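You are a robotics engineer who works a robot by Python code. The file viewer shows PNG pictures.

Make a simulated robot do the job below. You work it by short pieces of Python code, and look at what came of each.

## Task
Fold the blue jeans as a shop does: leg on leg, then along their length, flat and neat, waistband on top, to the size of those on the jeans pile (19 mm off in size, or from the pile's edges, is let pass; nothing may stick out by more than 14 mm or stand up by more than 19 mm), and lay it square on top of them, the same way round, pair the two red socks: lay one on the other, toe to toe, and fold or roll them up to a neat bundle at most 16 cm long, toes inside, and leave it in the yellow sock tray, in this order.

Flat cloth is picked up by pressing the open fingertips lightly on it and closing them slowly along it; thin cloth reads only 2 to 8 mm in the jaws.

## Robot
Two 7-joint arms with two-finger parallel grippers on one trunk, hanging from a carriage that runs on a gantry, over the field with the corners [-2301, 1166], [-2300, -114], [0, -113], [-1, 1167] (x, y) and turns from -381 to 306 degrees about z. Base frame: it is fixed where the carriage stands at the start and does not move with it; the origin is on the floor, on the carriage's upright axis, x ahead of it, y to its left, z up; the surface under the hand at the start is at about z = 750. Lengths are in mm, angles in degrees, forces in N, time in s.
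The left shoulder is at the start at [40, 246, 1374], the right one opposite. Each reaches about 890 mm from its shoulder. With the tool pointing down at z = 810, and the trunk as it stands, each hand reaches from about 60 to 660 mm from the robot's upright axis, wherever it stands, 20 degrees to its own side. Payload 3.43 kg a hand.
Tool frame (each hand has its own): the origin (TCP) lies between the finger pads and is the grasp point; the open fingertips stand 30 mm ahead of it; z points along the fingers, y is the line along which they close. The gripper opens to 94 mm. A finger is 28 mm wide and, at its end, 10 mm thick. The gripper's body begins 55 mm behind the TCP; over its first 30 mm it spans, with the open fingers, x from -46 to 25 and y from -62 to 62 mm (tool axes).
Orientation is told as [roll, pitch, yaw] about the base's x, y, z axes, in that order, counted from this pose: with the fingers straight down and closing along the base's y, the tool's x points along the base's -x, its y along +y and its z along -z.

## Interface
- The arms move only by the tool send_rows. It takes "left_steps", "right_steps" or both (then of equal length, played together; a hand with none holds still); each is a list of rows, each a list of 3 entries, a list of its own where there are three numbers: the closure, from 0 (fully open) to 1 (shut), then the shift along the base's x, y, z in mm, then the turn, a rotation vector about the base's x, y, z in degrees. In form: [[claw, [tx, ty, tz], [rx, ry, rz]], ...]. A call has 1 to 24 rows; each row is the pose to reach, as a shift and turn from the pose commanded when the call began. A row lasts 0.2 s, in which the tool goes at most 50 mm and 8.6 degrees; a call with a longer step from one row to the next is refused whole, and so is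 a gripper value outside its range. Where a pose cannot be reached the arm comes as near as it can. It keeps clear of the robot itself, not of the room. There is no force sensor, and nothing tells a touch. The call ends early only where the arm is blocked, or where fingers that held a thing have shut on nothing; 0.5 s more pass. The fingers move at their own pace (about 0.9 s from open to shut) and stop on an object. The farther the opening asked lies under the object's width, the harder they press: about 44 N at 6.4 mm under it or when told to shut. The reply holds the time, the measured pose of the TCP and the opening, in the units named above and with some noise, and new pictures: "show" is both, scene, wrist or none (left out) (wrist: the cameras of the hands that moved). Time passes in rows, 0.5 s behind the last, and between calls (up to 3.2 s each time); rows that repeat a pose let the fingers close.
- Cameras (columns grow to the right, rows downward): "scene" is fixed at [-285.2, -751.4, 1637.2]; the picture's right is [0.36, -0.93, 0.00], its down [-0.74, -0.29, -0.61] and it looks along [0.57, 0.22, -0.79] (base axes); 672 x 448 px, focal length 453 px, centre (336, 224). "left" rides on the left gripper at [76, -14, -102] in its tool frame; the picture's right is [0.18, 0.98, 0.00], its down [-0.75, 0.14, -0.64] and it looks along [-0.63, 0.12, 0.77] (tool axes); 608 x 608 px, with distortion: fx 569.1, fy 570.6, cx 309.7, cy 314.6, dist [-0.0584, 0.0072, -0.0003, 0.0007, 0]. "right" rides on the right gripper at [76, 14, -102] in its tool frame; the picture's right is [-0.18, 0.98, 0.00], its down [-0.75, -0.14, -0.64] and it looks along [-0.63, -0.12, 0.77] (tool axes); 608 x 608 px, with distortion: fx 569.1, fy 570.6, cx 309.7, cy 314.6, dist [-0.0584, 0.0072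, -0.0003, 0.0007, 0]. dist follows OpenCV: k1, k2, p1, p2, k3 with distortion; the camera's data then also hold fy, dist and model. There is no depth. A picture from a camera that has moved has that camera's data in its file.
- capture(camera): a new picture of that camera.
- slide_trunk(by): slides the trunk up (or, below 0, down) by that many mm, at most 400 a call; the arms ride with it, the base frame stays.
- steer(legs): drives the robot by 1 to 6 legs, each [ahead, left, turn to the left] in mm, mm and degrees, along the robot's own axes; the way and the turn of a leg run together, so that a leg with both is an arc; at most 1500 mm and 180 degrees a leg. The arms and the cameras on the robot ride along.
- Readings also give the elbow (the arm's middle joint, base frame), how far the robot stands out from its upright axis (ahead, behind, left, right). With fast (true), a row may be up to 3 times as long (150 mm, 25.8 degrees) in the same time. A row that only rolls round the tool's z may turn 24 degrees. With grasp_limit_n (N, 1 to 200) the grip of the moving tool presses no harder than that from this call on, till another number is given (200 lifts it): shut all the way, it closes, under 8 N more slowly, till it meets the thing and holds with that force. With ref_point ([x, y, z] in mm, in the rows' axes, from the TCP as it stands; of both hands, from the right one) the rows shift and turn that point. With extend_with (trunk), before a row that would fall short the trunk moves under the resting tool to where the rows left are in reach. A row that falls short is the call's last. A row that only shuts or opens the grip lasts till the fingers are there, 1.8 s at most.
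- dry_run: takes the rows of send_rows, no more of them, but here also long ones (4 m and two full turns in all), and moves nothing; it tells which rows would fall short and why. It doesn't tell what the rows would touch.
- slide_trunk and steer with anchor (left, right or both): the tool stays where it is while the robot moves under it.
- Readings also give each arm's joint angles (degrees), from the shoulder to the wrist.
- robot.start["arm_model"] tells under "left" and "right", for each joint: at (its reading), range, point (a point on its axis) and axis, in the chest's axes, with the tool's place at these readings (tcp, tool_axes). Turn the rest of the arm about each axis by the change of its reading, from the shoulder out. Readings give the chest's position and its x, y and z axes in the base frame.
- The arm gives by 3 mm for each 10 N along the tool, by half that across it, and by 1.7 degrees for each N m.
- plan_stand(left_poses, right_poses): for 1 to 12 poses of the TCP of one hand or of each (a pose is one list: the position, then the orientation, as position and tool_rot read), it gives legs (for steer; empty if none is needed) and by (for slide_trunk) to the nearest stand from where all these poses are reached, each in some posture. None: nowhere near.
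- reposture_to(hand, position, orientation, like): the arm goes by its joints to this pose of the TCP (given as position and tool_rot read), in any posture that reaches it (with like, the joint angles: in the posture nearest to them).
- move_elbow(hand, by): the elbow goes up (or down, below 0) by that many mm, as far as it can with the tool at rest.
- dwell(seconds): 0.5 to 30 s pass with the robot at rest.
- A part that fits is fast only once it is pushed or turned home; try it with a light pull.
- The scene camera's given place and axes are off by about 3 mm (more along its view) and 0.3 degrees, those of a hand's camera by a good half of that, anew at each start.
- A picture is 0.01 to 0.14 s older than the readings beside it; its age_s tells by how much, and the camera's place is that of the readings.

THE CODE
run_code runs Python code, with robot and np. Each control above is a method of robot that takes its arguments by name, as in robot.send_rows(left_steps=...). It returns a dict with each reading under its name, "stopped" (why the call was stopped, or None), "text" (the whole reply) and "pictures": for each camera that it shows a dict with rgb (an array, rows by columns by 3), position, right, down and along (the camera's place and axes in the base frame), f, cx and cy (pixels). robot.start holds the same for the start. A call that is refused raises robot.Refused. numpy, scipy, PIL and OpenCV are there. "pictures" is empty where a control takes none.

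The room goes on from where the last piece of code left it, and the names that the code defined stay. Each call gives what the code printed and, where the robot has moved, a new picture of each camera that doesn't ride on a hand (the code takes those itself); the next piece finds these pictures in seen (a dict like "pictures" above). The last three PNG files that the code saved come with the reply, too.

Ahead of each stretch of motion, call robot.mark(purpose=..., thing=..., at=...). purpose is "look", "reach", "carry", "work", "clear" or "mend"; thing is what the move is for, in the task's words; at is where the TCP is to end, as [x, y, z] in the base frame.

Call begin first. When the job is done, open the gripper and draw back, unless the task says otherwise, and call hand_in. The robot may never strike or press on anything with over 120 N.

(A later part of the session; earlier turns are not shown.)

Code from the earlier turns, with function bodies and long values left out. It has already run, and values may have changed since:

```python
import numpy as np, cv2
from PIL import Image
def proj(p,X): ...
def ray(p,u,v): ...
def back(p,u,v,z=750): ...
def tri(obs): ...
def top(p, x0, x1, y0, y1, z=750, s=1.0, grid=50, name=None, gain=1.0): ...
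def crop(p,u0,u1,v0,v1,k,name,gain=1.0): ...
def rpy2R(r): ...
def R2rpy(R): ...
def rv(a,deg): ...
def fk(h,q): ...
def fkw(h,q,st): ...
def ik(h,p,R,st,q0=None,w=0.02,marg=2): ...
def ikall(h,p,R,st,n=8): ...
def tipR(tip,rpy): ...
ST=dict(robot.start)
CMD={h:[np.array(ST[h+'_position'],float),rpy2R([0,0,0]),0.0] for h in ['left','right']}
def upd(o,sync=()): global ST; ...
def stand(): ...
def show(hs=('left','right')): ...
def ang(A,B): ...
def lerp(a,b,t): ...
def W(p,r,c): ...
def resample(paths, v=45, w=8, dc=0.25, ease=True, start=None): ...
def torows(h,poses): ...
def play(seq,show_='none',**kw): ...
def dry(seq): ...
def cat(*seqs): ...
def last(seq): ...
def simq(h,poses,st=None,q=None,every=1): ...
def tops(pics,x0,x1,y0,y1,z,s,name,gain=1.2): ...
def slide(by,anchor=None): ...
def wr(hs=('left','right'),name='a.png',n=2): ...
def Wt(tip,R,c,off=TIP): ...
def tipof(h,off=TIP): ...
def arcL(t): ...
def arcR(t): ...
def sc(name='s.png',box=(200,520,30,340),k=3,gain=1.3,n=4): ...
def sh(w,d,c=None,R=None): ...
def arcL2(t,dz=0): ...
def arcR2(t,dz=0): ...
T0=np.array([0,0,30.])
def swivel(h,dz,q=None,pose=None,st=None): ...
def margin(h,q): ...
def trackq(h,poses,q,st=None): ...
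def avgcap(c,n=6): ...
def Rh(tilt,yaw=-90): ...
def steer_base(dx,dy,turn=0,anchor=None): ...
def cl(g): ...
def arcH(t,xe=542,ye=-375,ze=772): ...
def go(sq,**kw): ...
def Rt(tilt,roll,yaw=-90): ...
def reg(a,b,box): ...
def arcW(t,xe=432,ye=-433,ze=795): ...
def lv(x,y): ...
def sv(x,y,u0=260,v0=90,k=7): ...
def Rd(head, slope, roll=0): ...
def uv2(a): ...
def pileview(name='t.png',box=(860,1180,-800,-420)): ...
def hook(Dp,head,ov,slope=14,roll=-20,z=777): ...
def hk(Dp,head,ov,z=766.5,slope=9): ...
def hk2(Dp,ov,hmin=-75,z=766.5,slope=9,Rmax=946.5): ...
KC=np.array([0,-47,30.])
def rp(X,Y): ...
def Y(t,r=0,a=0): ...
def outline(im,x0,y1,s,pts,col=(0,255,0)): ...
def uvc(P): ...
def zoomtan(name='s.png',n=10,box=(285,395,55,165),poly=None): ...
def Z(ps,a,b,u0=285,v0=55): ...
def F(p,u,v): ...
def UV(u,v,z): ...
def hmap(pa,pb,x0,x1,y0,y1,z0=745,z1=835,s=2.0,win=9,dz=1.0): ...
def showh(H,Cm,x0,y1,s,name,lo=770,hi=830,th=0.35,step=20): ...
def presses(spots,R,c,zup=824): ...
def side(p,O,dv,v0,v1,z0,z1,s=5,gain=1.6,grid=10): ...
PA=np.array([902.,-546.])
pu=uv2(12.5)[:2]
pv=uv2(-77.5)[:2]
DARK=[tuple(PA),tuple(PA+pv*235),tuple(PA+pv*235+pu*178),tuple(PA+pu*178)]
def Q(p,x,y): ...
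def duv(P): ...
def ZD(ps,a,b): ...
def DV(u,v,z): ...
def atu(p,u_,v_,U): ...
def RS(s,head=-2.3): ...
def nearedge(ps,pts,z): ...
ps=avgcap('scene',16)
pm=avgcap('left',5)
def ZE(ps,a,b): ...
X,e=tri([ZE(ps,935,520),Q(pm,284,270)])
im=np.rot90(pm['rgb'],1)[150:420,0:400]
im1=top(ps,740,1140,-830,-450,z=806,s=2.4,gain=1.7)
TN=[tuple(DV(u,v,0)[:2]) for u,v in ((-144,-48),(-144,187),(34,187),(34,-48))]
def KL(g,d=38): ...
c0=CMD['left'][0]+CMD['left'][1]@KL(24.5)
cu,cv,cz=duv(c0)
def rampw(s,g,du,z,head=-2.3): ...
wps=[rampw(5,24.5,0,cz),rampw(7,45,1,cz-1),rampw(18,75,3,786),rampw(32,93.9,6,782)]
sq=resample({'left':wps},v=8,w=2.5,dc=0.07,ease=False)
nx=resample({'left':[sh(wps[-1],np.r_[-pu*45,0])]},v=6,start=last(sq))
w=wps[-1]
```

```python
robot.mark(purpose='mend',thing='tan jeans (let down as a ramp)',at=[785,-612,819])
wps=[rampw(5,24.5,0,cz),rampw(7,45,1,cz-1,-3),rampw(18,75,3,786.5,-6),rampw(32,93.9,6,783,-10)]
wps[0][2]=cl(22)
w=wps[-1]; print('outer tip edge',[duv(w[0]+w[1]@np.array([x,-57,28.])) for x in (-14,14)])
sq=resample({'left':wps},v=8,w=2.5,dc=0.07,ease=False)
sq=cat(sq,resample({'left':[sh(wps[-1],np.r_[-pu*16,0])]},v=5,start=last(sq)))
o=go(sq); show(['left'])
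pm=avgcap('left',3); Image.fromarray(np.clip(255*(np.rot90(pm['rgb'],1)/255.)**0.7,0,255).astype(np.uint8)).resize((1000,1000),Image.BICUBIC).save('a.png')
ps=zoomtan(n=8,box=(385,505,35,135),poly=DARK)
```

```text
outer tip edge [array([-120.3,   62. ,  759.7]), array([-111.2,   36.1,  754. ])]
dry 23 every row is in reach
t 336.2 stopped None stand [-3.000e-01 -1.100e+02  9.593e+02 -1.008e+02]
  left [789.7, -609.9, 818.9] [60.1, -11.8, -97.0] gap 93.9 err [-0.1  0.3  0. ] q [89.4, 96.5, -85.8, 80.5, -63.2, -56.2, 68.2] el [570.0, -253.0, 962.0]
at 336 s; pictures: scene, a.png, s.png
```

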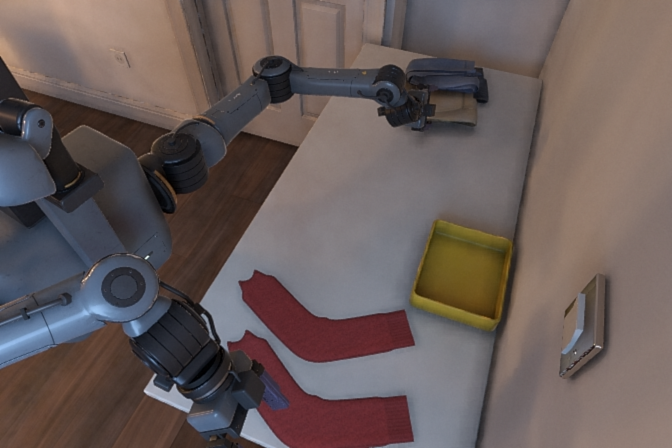

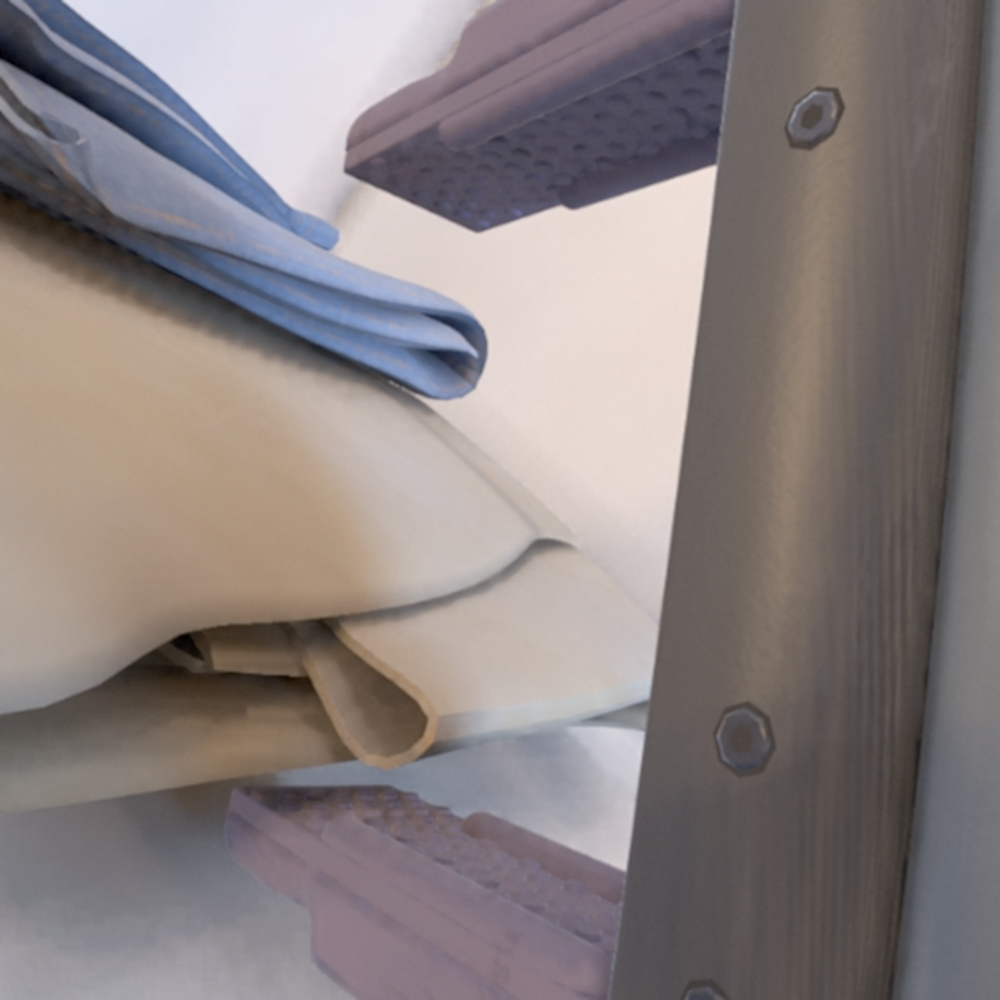

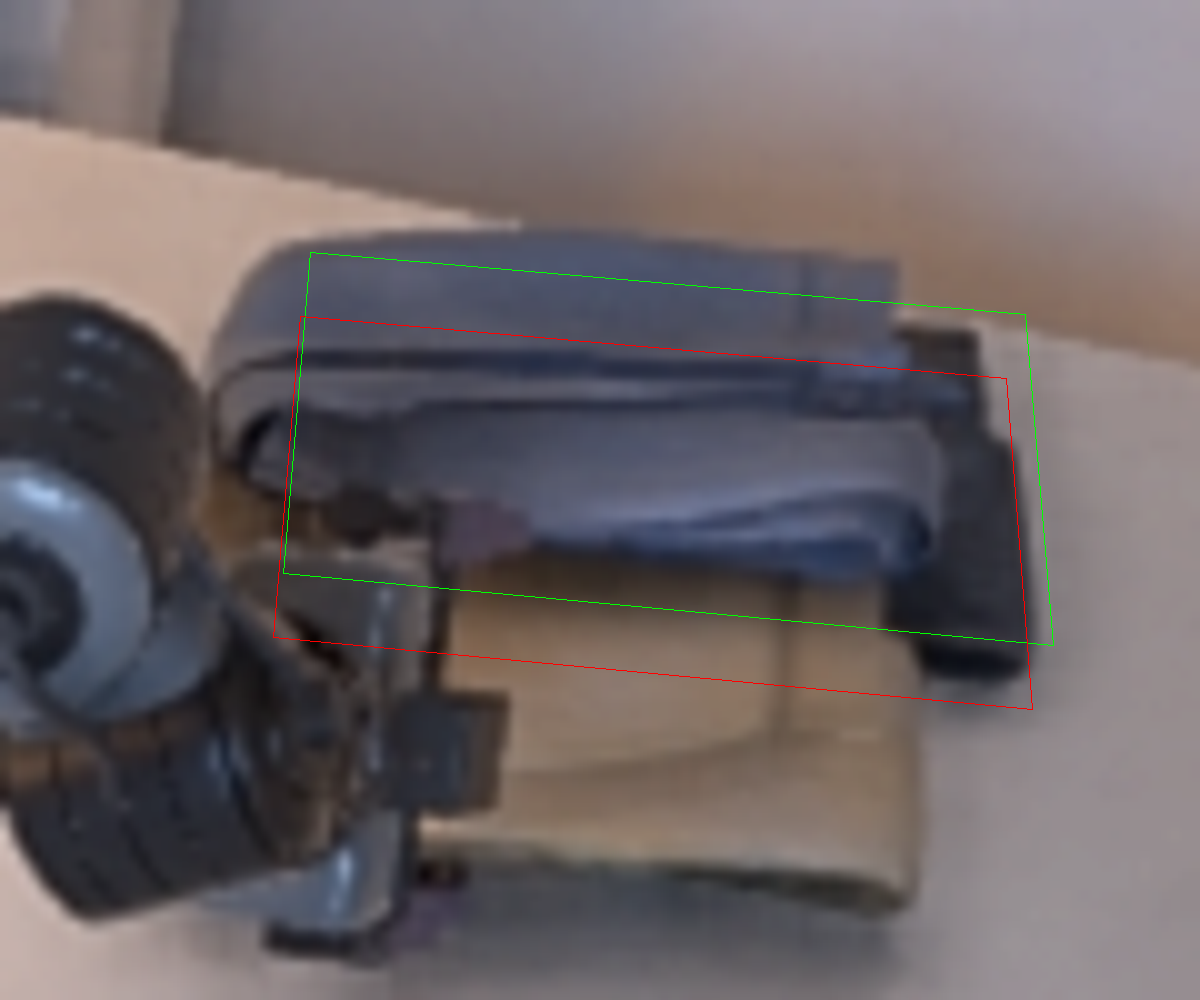

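```python
l=CMD['left']
sq=resample({'left':[sh(l,np.r_[-pu*22,-1]),sh(l,np.r_[-pu*36,-1])]},v=4.5)
o=go(sq); show(['left'])
pm2=avgcap('left',3); Image.fromarray(np.clip(255*(np.rot90(pm2['rgb'],1)/255.)**0.7,0,255).astype(np.uint8)).resize((1000,1000),Image.BICUBIC).save('a.png')
ps=zoomtan(n=8,box=(385,505,35,135),poly=DARK)
```

```text
dry 10 every row is in reach
t 338.6 stopped None stand [-1.000e-01 -1.101e+02  9.593e+02 -1.008e+02]
  left [754.4, -618.3, 818.3] [60.1, -11.9, -97.0] gap 93.9 err [-0.2 -0.3  0.4] q [89.6, 94.0, -85.1, 83.9, -72.4, -58.7, 78.2] el [567.0, -267.0, 962.0]
at 339 s; pictures: scene, a.png, s.png
```

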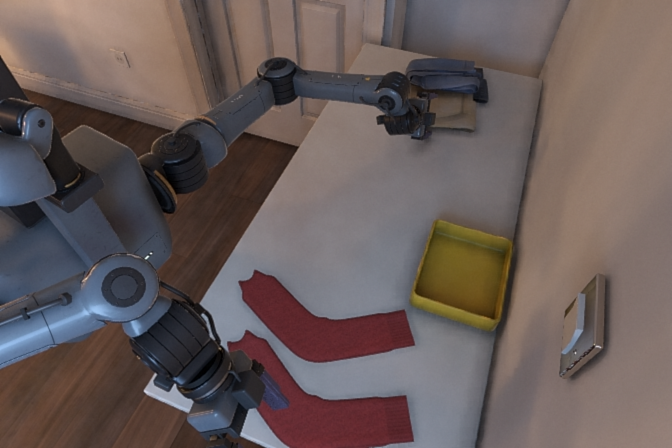

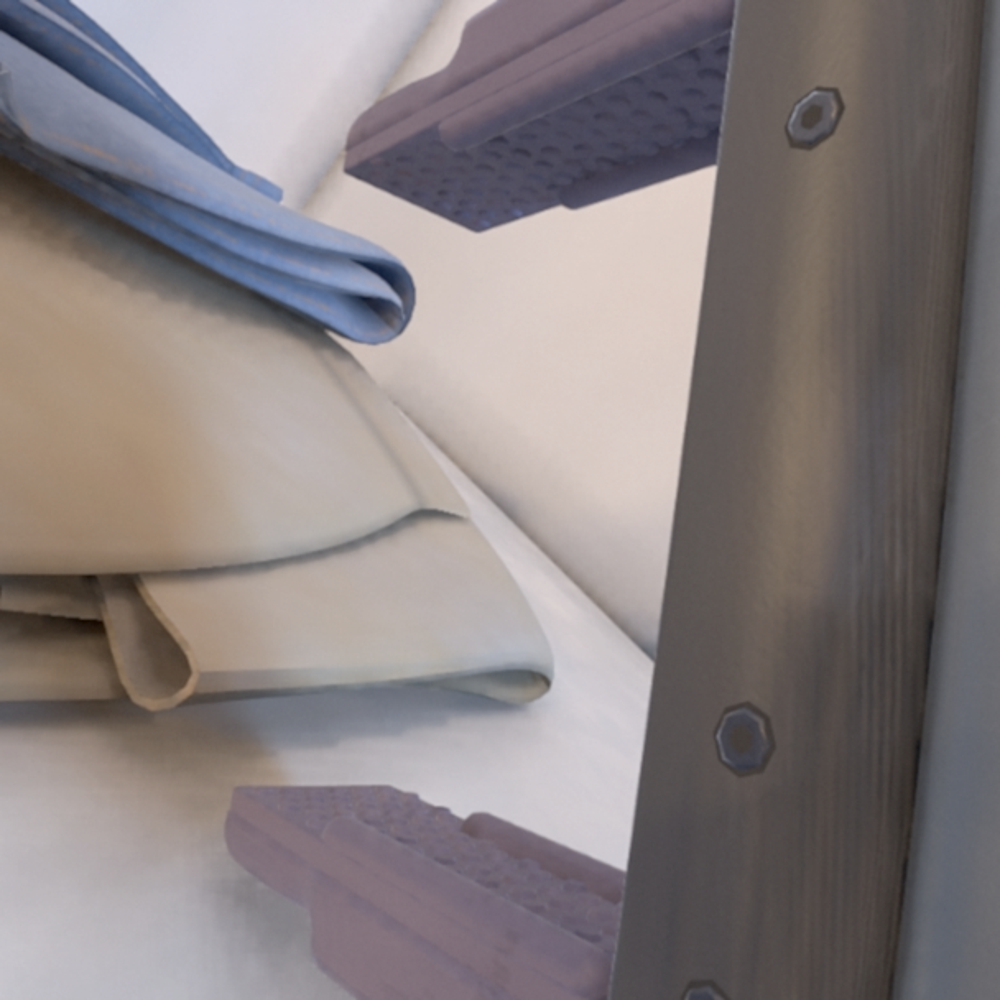

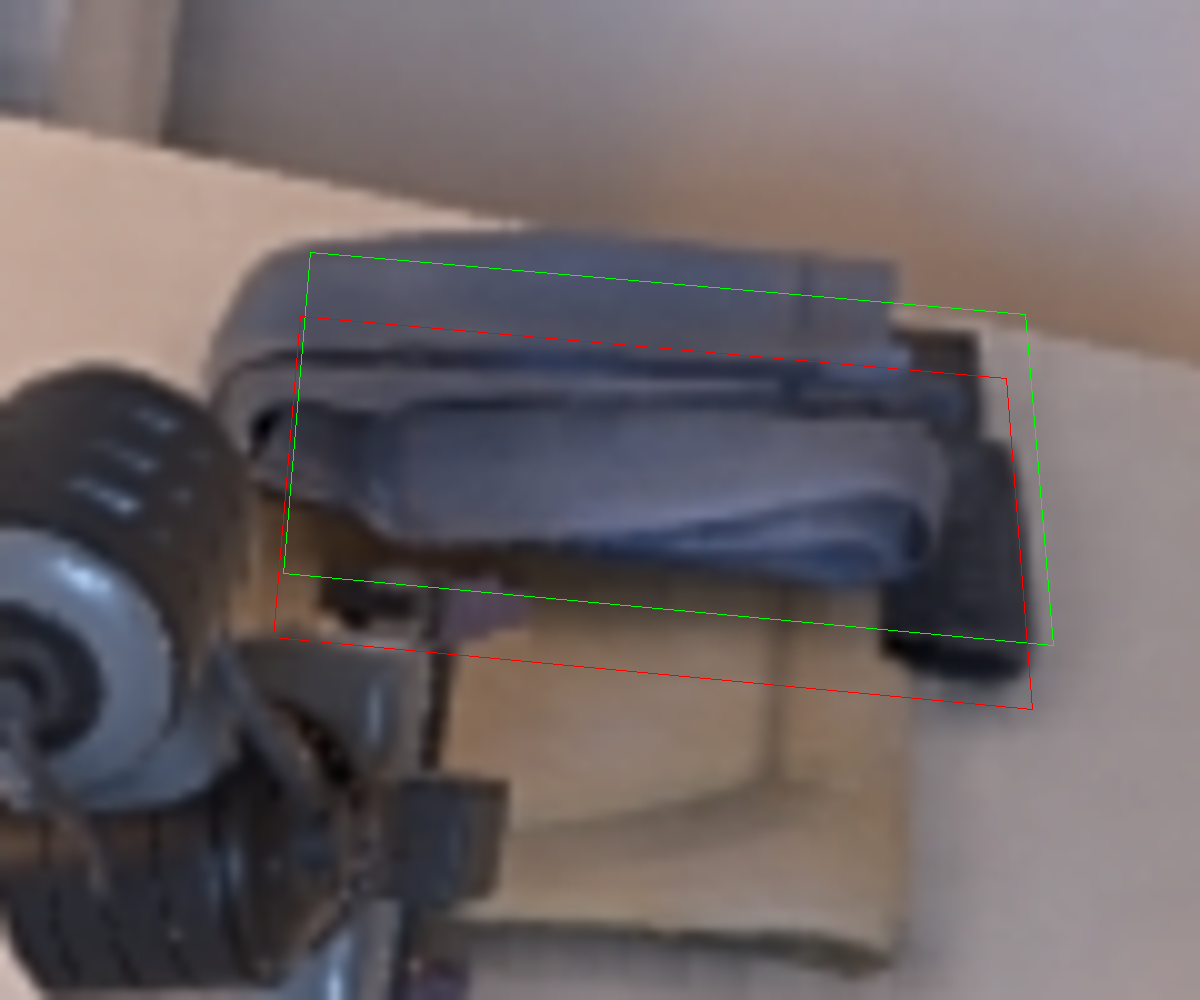

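```python
robot.mark(purpose='mend',thing='blue jeans',at=[845,-650,857])
# finger profile from the last picture (plane x=+14 of the tool)
Pt=np.array(ST['left_position']);Rt_=rpy2R(ST['left_tool_rot'])
def toolpt(p,x,y,X=14):
    d=Rt_.T@ray(*Q(p,x*.608,y*.608)); c=Rt_.T@(p['position']-Pt); return (c+d*(X-c[0])/d[0]).round(1)
print([toolpt(pm2,x,y).tolist() for x,y in ((232,790),(225,820),(240,868),(270,888),(305,905),(313,960),(355,998))])
RH=RS(1.5,-8)
w1=sh(CMD['left'],[0,0,32]); w2=Wt(DV(-115,65,812),RS(14,-9),0,KC); w3=Wt(DV(-62,95,809),RH,0,KC)
o=go(resample({'left':[w1,w2,w3]},v=[18,22,16],w=5)); show(['left'])
pm3=avgcap('left',4); Image.fromarray(np.clip(255*(np.rot90(pm3['rgb'],1)/255.)**0.7,0,255).astype(np.uint8)).resize((1216,1216),Image.BICUBIC).save('a.png')
print(duv(pm3['position']))
```

```text
[[14.0, -47.9, 28.6], [14.0, -52.4, 29.3], [14.0, -57.1, 22.1], [14.0, -56.8, 12.6], [14.0, -55.8, 3.0], [14.0, -61.1, -0.8], [14.0, -61.5, -10.9]]
dry 10 every row is in reach
t 341.7 stopped None stand [-1.000e-01 -1.100e+02  9.593e+02 -1.008e+02]
  left [833.8, -647.8, 856.4] [88.2, -0.4, -98.1] gap 93.9 err [ 0.3 -0.1 -0.3] q [69.1, 91.5, -83.2, 72.9, -9.2, -73.4, 23.3] el [564.0, -281.1, 955.0]
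[-158.   -22.5  844.2]
at 342 s; pictures: scene, a.png
```

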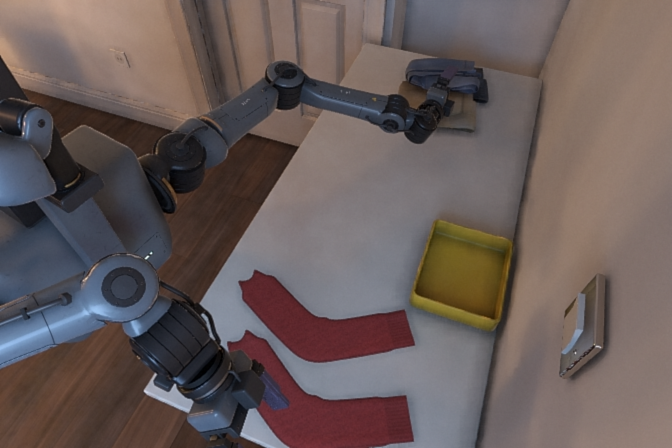

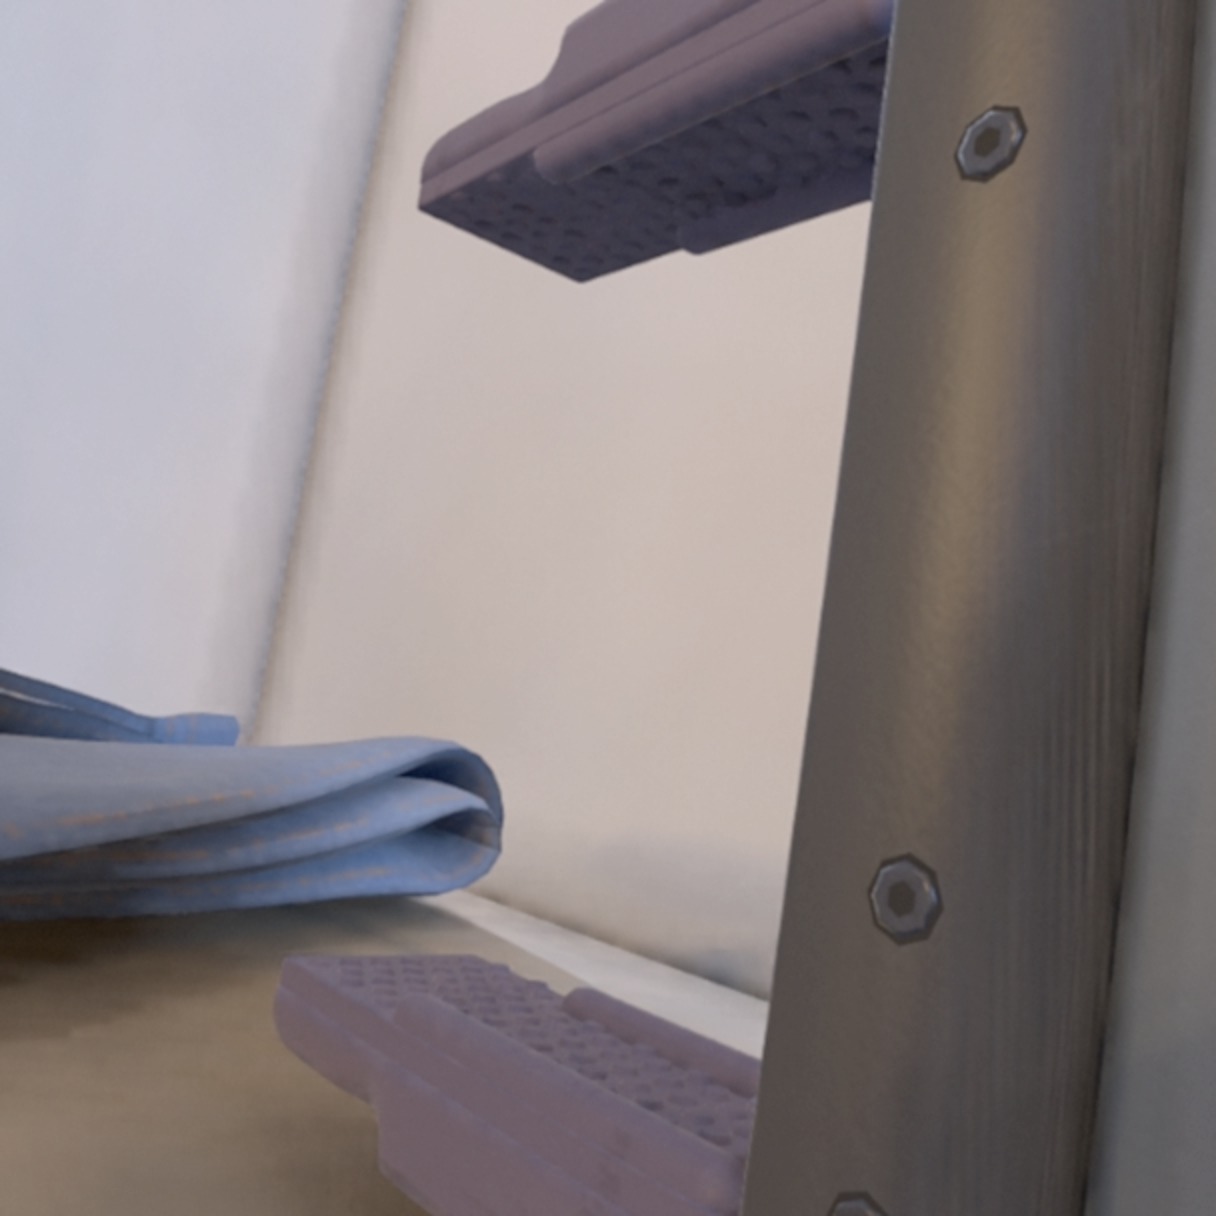

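```python
print(duv(pm2['position']),duv(pm['position']))
ps=avgcap('scene',10)
X,e=tri([Q(pm2,415*.608,298*.608),Q(pm3,502/2,820/2)]);print('knee tip',duv(X),e)
X,e=tri([Q(pm2,402*.608,303*.608),Q(pm3,487/2,806/2)]);print('inner',duv(X),e)
ims=[]
for U in (-30,-20,-10):
    ims.append(np.hstack([side(p,PA+pu*U,pv,30,210,785,850,s=4) for p in (pm2,pm3)]))
Image.fromarray(np.vstack(ims)).save('t.png')
# ramp near edge
print('tan loop', [duv(back(*Q(pm2,195*.608,668*.608),z)).tolist() for z in (768,771,774)], 'B',[duv(back(*Q(pm2,553*.608,675*.608),z)).tolist() for z in (758,761)])
```

```text
[-222.4  -70.9  839.9] [-186.1  -71.4  840.6]
knee tip [-57.  128.3 826. ] [2.9815133070281346, 2.9815133070281807]
inner [-29.4 160.4 822. ] [0.9931586120733294, 0.993158612073484]
tan loop [[-139.6, 37.5, 768.0], [-143.0, 32.9, 771.0], [-146.5, 28.4, 774.0]] B [[-130.2, 200.8, 758.0], [-133.6, 190.9, 761.0]]
at 342 s; pictures: t.png
```

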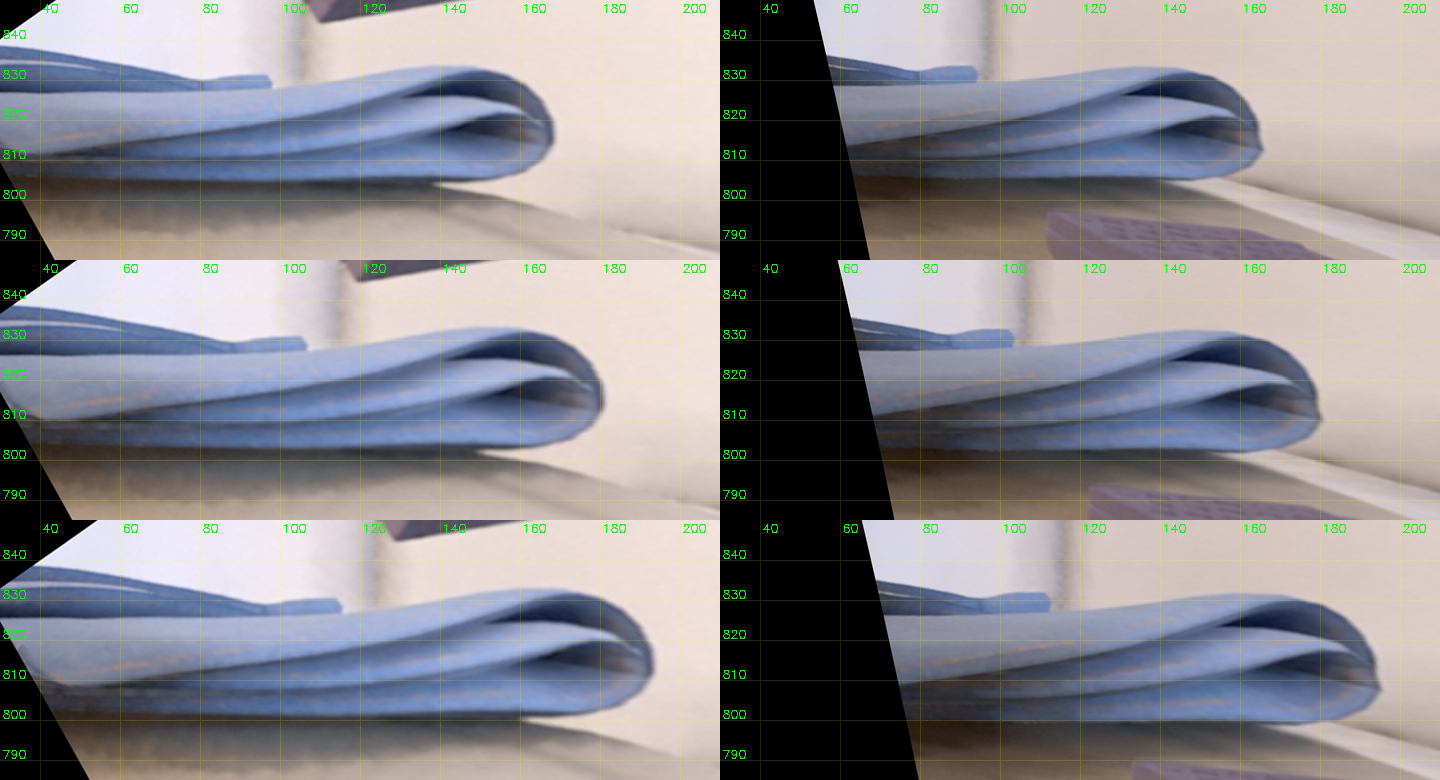

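```python
KP=np.array([14,-47.5,29.])
def zr(u): return 775.4+0.175*(u+138)
RSc=RS(27,-9)
w1=Wt(DV(-42,78,zr(-42)+15),RSc,0,KP); w2=Wt(DV(-33,78,zr(-33)+4.0),RSc,0,KP)
sq=resample({'left':[w1,w2]},v=[12,3.5],w=5)
o=go(sq); show(['left']); P=tipof('left',KP); print(duv(P),'above ramp',P[2]-zr(duv(P)[0]))
pm4=avgcap('left',4); Image.fromarray(np.clip(255*(np.rot90(pm4['rgb'],1)/255.)**0.7,0,255).astype(np.uint8)).resize((1216,1216),Image.BICUBIC).save('a.png')
print(duv(pm4['position']))
```

```text
dry 10 every row is in reach
t 344.0 stopped None stand [-5.000e-01 -1.102e+02  9.594e+02 -1.009e+02]
  left [878.2, -633.6, 855.4] [64.1, -9.8, -96.9] gap 93.9 err [-2.1 -0.4  0.7] q [80.2, 90.3, -74.3, 58.6, -43.9, -51.7, 41.3] el [561.0, -289.0, 963.0]
[-35.7  78.  798.4] above ramp 5.126668299204084
[-107.9  -28.1  873.1]
at 344 s; pictures: scene, a.png
```

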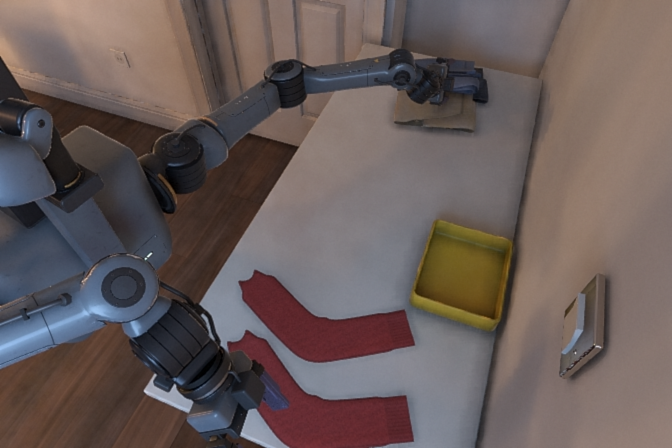

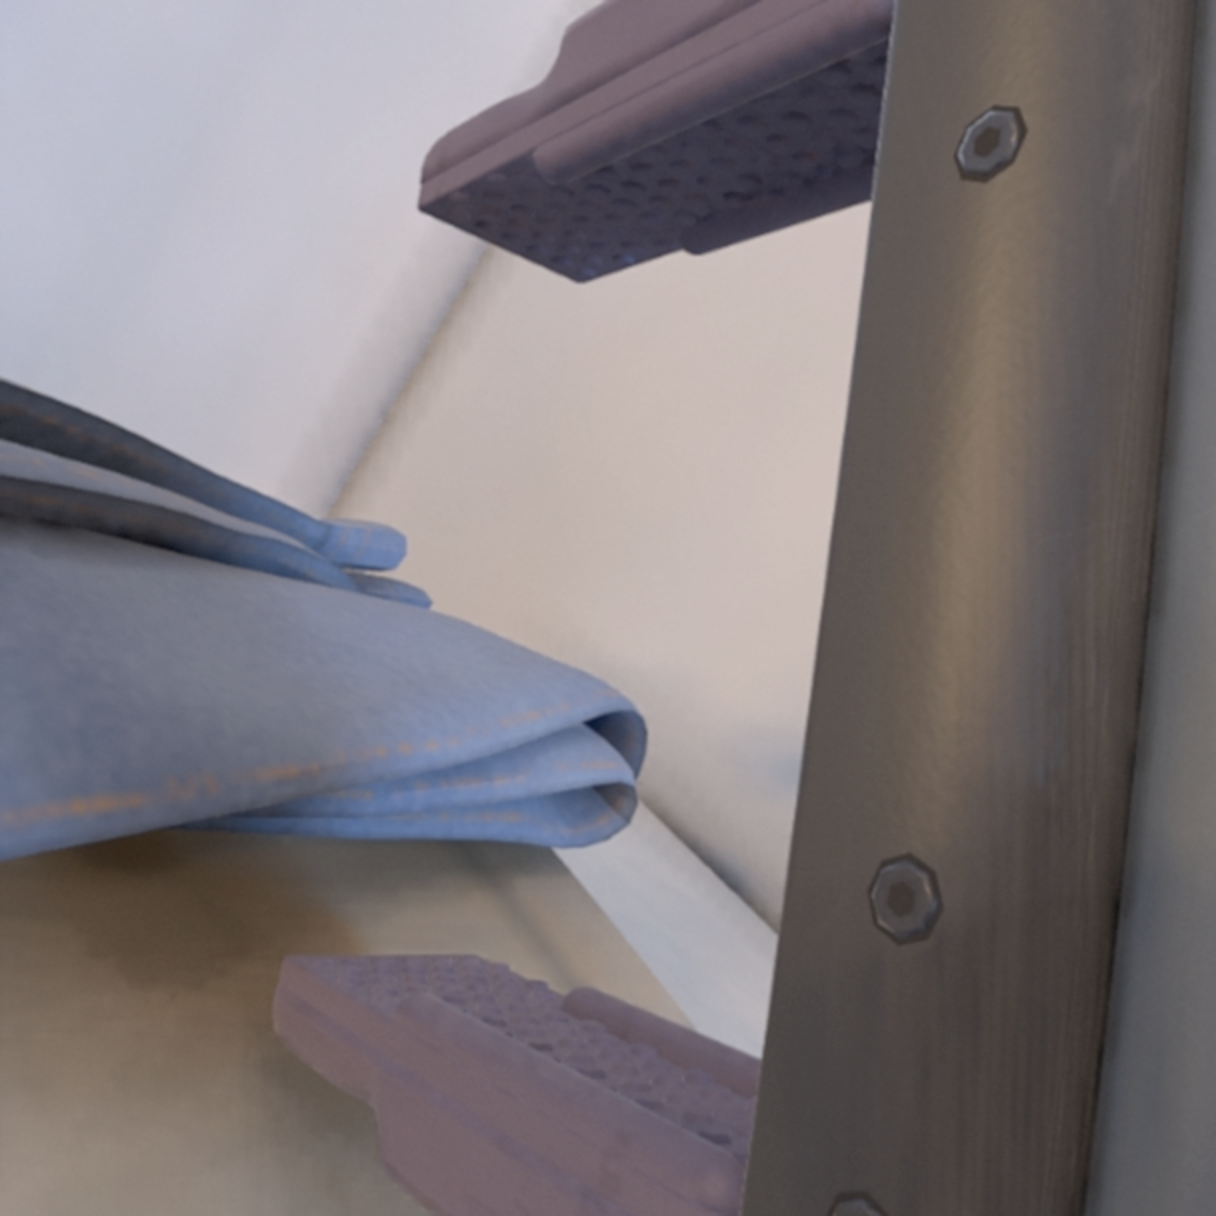

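```python
ims=[]
for U in (-22,-14,-6):
    ims.append(np.hstack([side(p,PA+pu*U,pv,50,210,785,840,s=5) for p in (pm3,pm4)]))
Image.fromarray(np.vstack(ims)).save('t.png')
```

```text
at 344 s; pictures: t.png
```

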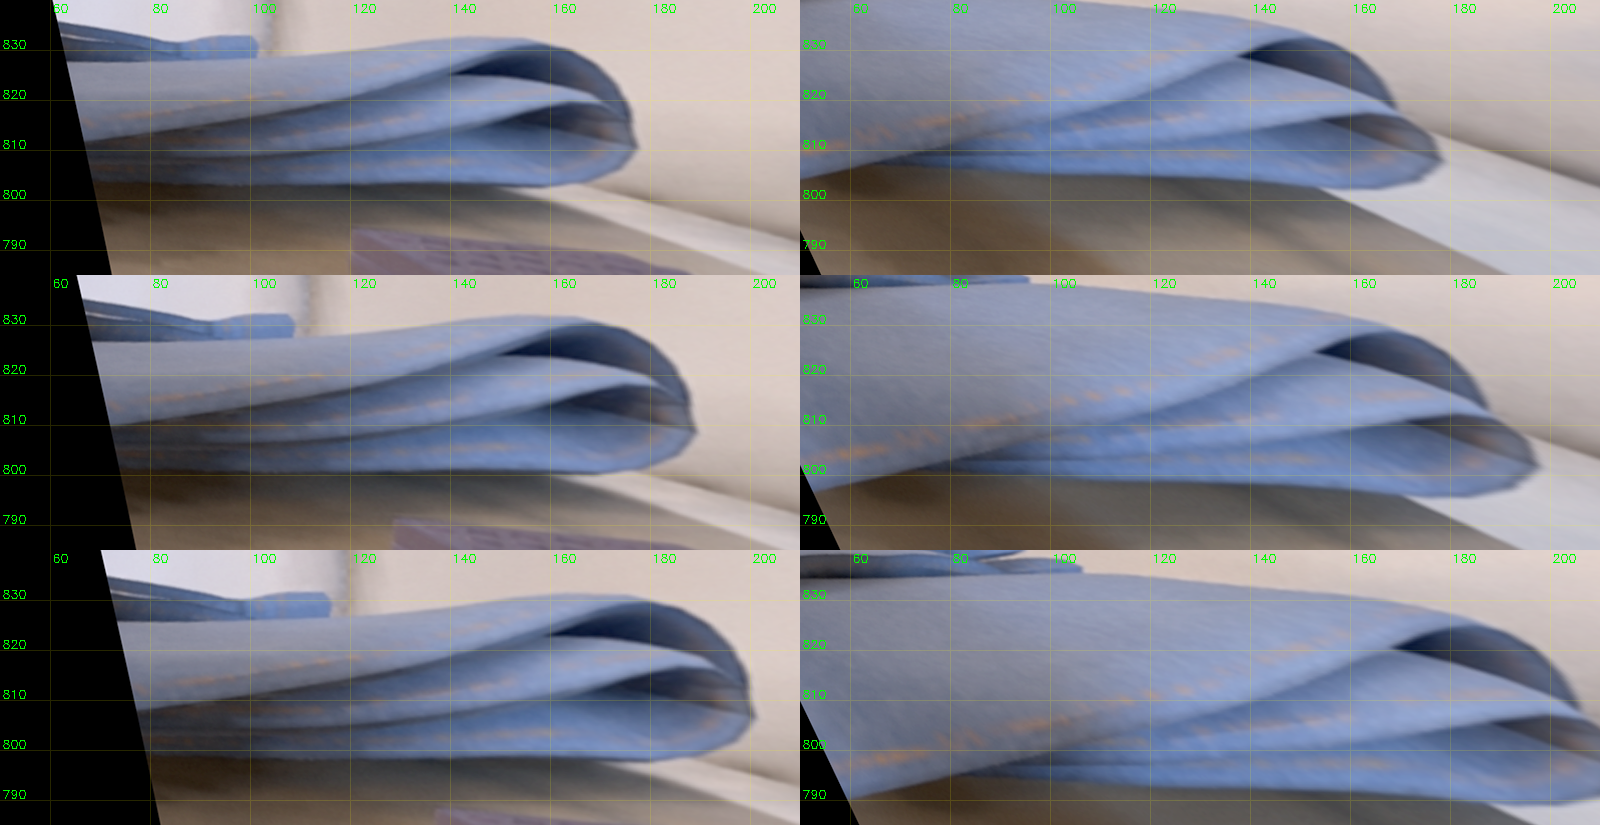

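```python
RSc=RS(29,-9)
def RP_(u,v,h,R): return Wt(DV(u,v,zr(u)+h),R,0,KP)
wps=[RP_(-35,85,7,RSc),RP_(-33,112,6.5,RSc),RP_(-27,117,4.9,RSc),RP_(-13,117,4.9,RSc)]
o=go(resample({'left':wps},v=[5,12,4,3],w=5)); show(['left']); P=tipof('left',KP); print(duv(P),'above ramp',P[2]-zr(duv(P)[0]))
pm5=avgcap('left',4); Image.fromarray(np.clip(255*(np.rot90(pm5['rgb'],1)/255.)**0.7,0,255).astype(np.uint8)).resize((1216,1216),Image.BICUBIC).save('a.png')
```

```text
dry 12 every row is in reach
t 346.8 stopped None stand [-3.000e-01 -1.101e+02  9.593e+02 -1.008e+02]
  left [909.5, -666.2, 859.5] [62.4, -10.3, -96.7] gap 93.9 err [-0.7  0.3  0.2] q [83.5, 79.7, -72.1, 37.7, -35.3, -46.1, 26.3] el [539.0, -346.0, 959.0]
[-13.9 116.6 802.4] above ramp 5.243881909793231
at 347 s; pictures: scene, a.png
```

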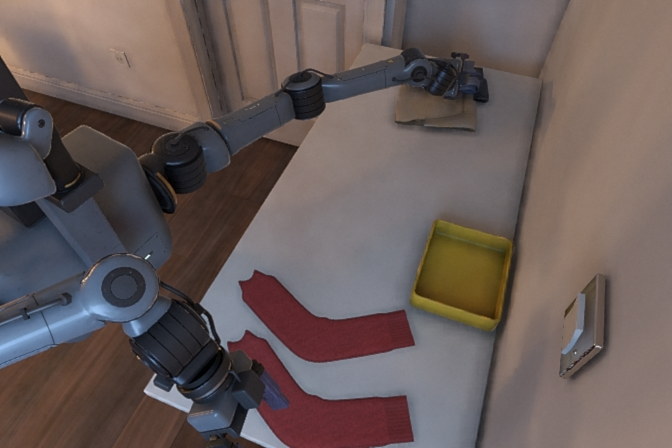

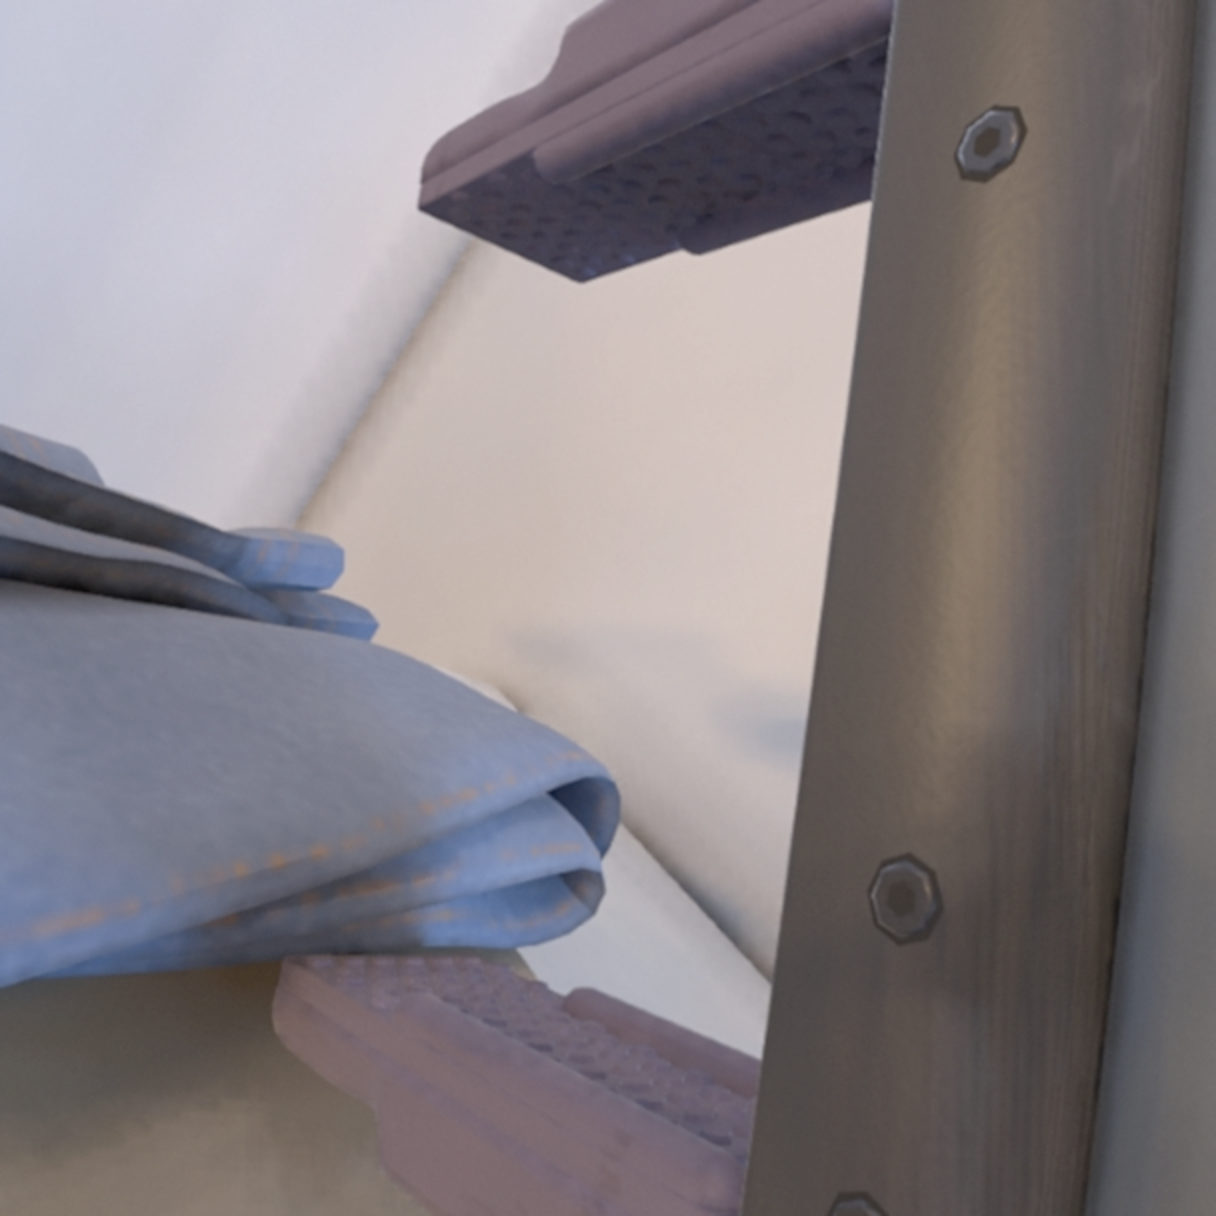

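```python
ims=[]
for U in (-19,-13):
    ims.append(np.hstack([side(p,PA+pu*U,pv,70,210,785,840,s=6) for p in (pm4,pm5)]))
Image.fromarray(np.vstack(ims)).save('t.png')
im=np.rot90(pm5['rgb'],1)[420:540,60:320]
Image.fromarray(np.clip(255*(im/255.)**0.7,0,255).astype(np.uint8)).resize((1560,720),Image.BICUBIC).save('a.png')
print(duv(pm5['position']))
```

```text
[-83.7  10.4 879.3]
at 347 s; pictures: t.png, a.png
```

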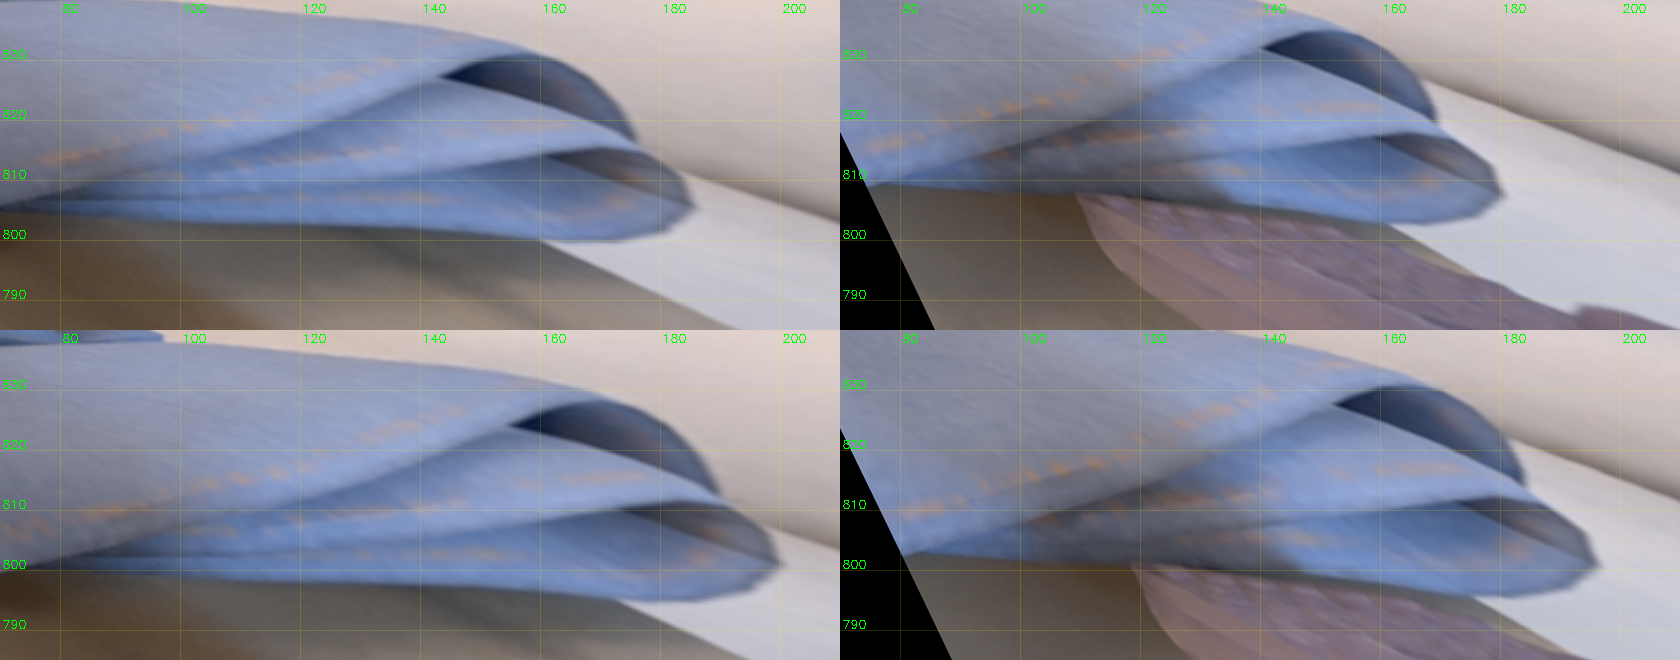

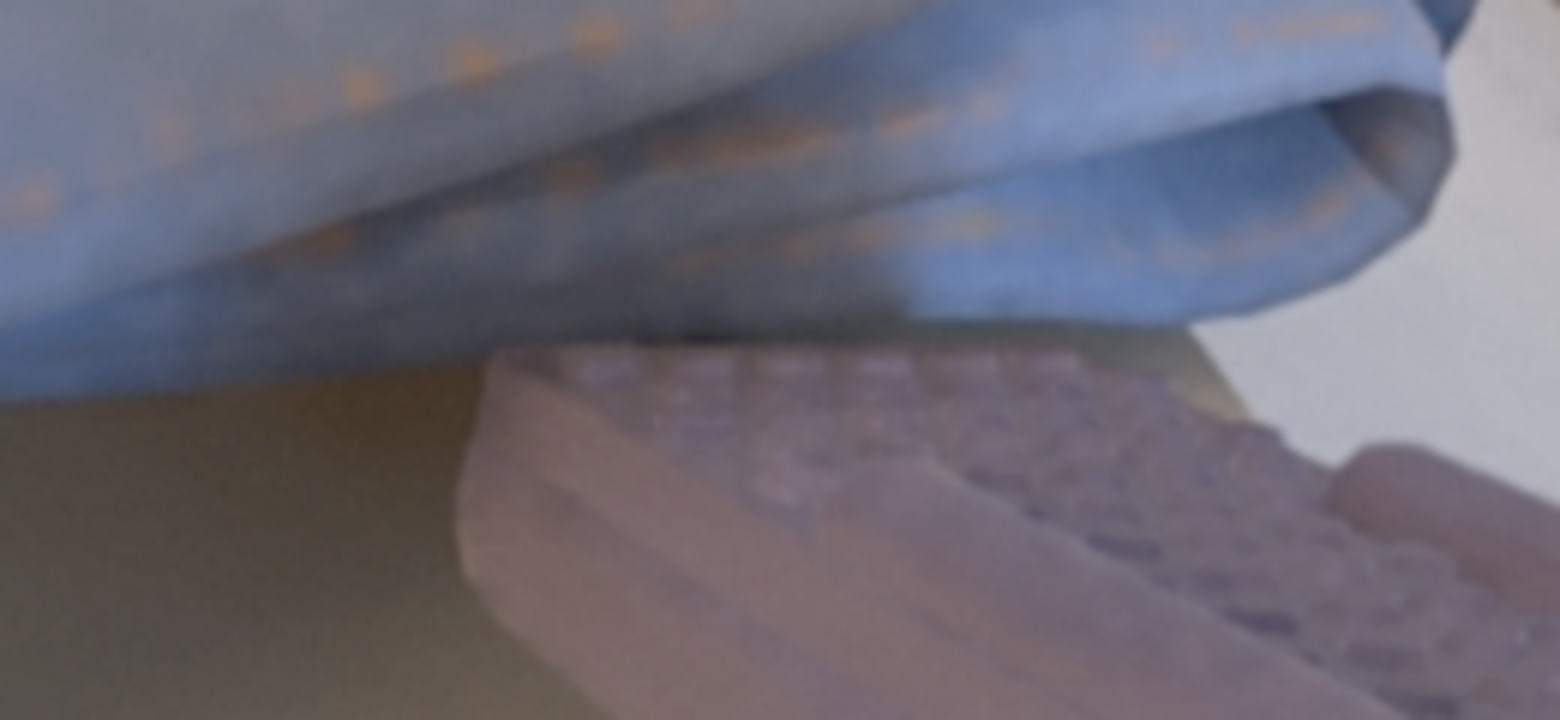

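```python
wps=[RP_(-10,117,8,RS(27,-9)),RP_(-7,116,12,RS(16,-8)),RP_(-5,114,15,RS(3,-6))]
o=go(resample({'left':wps},v=3,w=3.5)); show(['left']); P=tipof('left',KP); print(duv(P),'above ramp',P[2]-zr(duv(P)[0]))
pm6=avgcap('left',4); Image.fromarray(np.clip(255*(np.rot90(pm6['rgb'],1)/255.)**0.6,0,255).astype(np.uint8)).resize((1216,1216),Image.BICUBIC).save('a.png')
print(duv(pm6['position']))
```

```text
dry 10 every row is in reach
t 349.0 stopped None stand [-1.000e-01 -1.100e+02  9.593e+02 -1.008e+02]
  left [893.7, -668.7, 862.8] [86.9, -1.2, -96.0] gap 93.9 err [-0.3  0.   0. ] q [75.2, 82.4, -86.5, 50.7, -7.5, -62.1, 19.2] el [546.0, -331.0, 942.0]
[ -5.5 114.1 813.5] above ramp 14.931274946179315
[-108.    13.4  851.7]
at 349 s; pictures: scene, a.png
```

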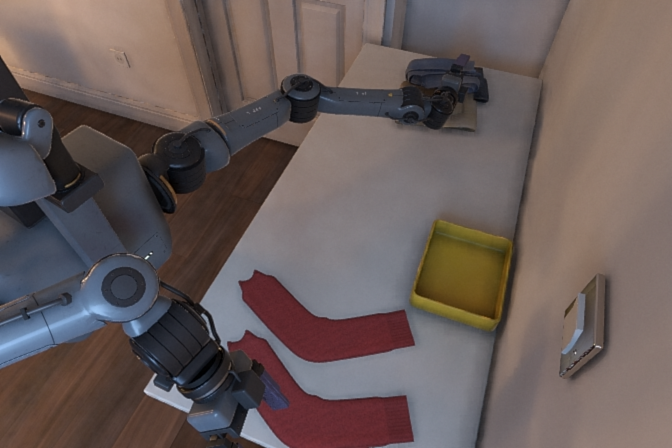

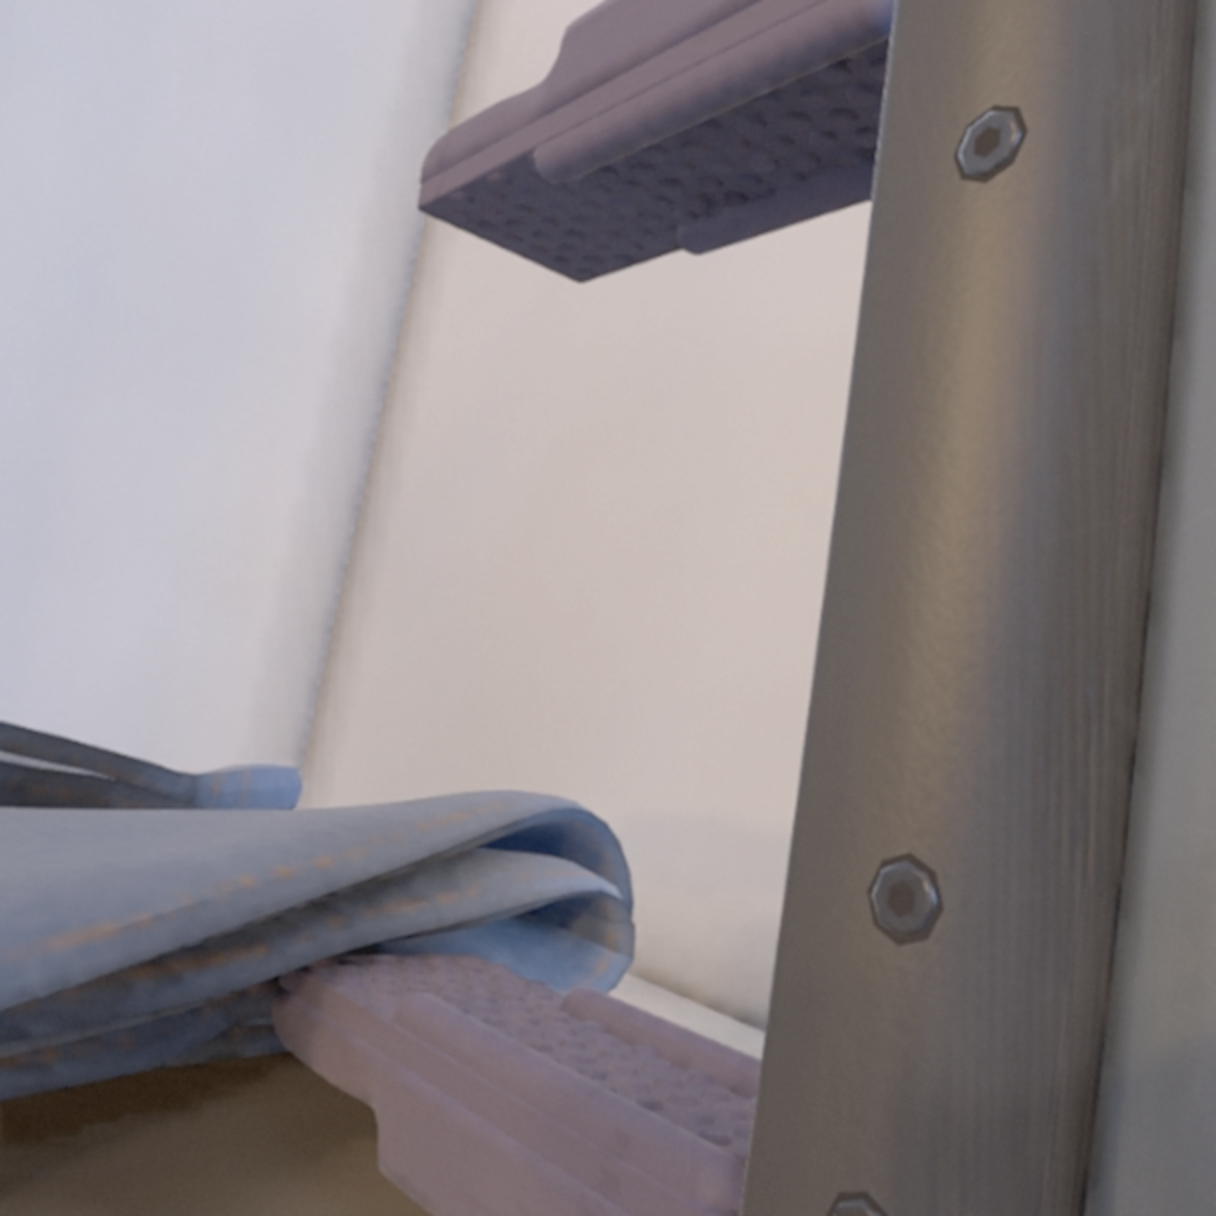

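```python
pm6=avgcap('left',10)
im=np.rot90(pm6['rgb'],1)[380:580,0:330]
Image.fromarray(np.clip(255*(im/255.)**0.5,0,255).astype(np.uint8)).resize((1650,1000),Image.BICUBIC).save('a.png')
ims=[]
for U in (-14,-6,2):
    ims.append(np.hstack([side(p,PA+pu*U,pv,70,210,785,840,s=6,gain=1.7) for p in (pm3,pm6)]))
Image.fromarray(np.vstack(ims)).save('t.png')
ps=zoomtan(n=8,box=(385,505,35,135),poly=DARK)
```

```text
at 349 s; pictures: a.png, t.png, s.png
```

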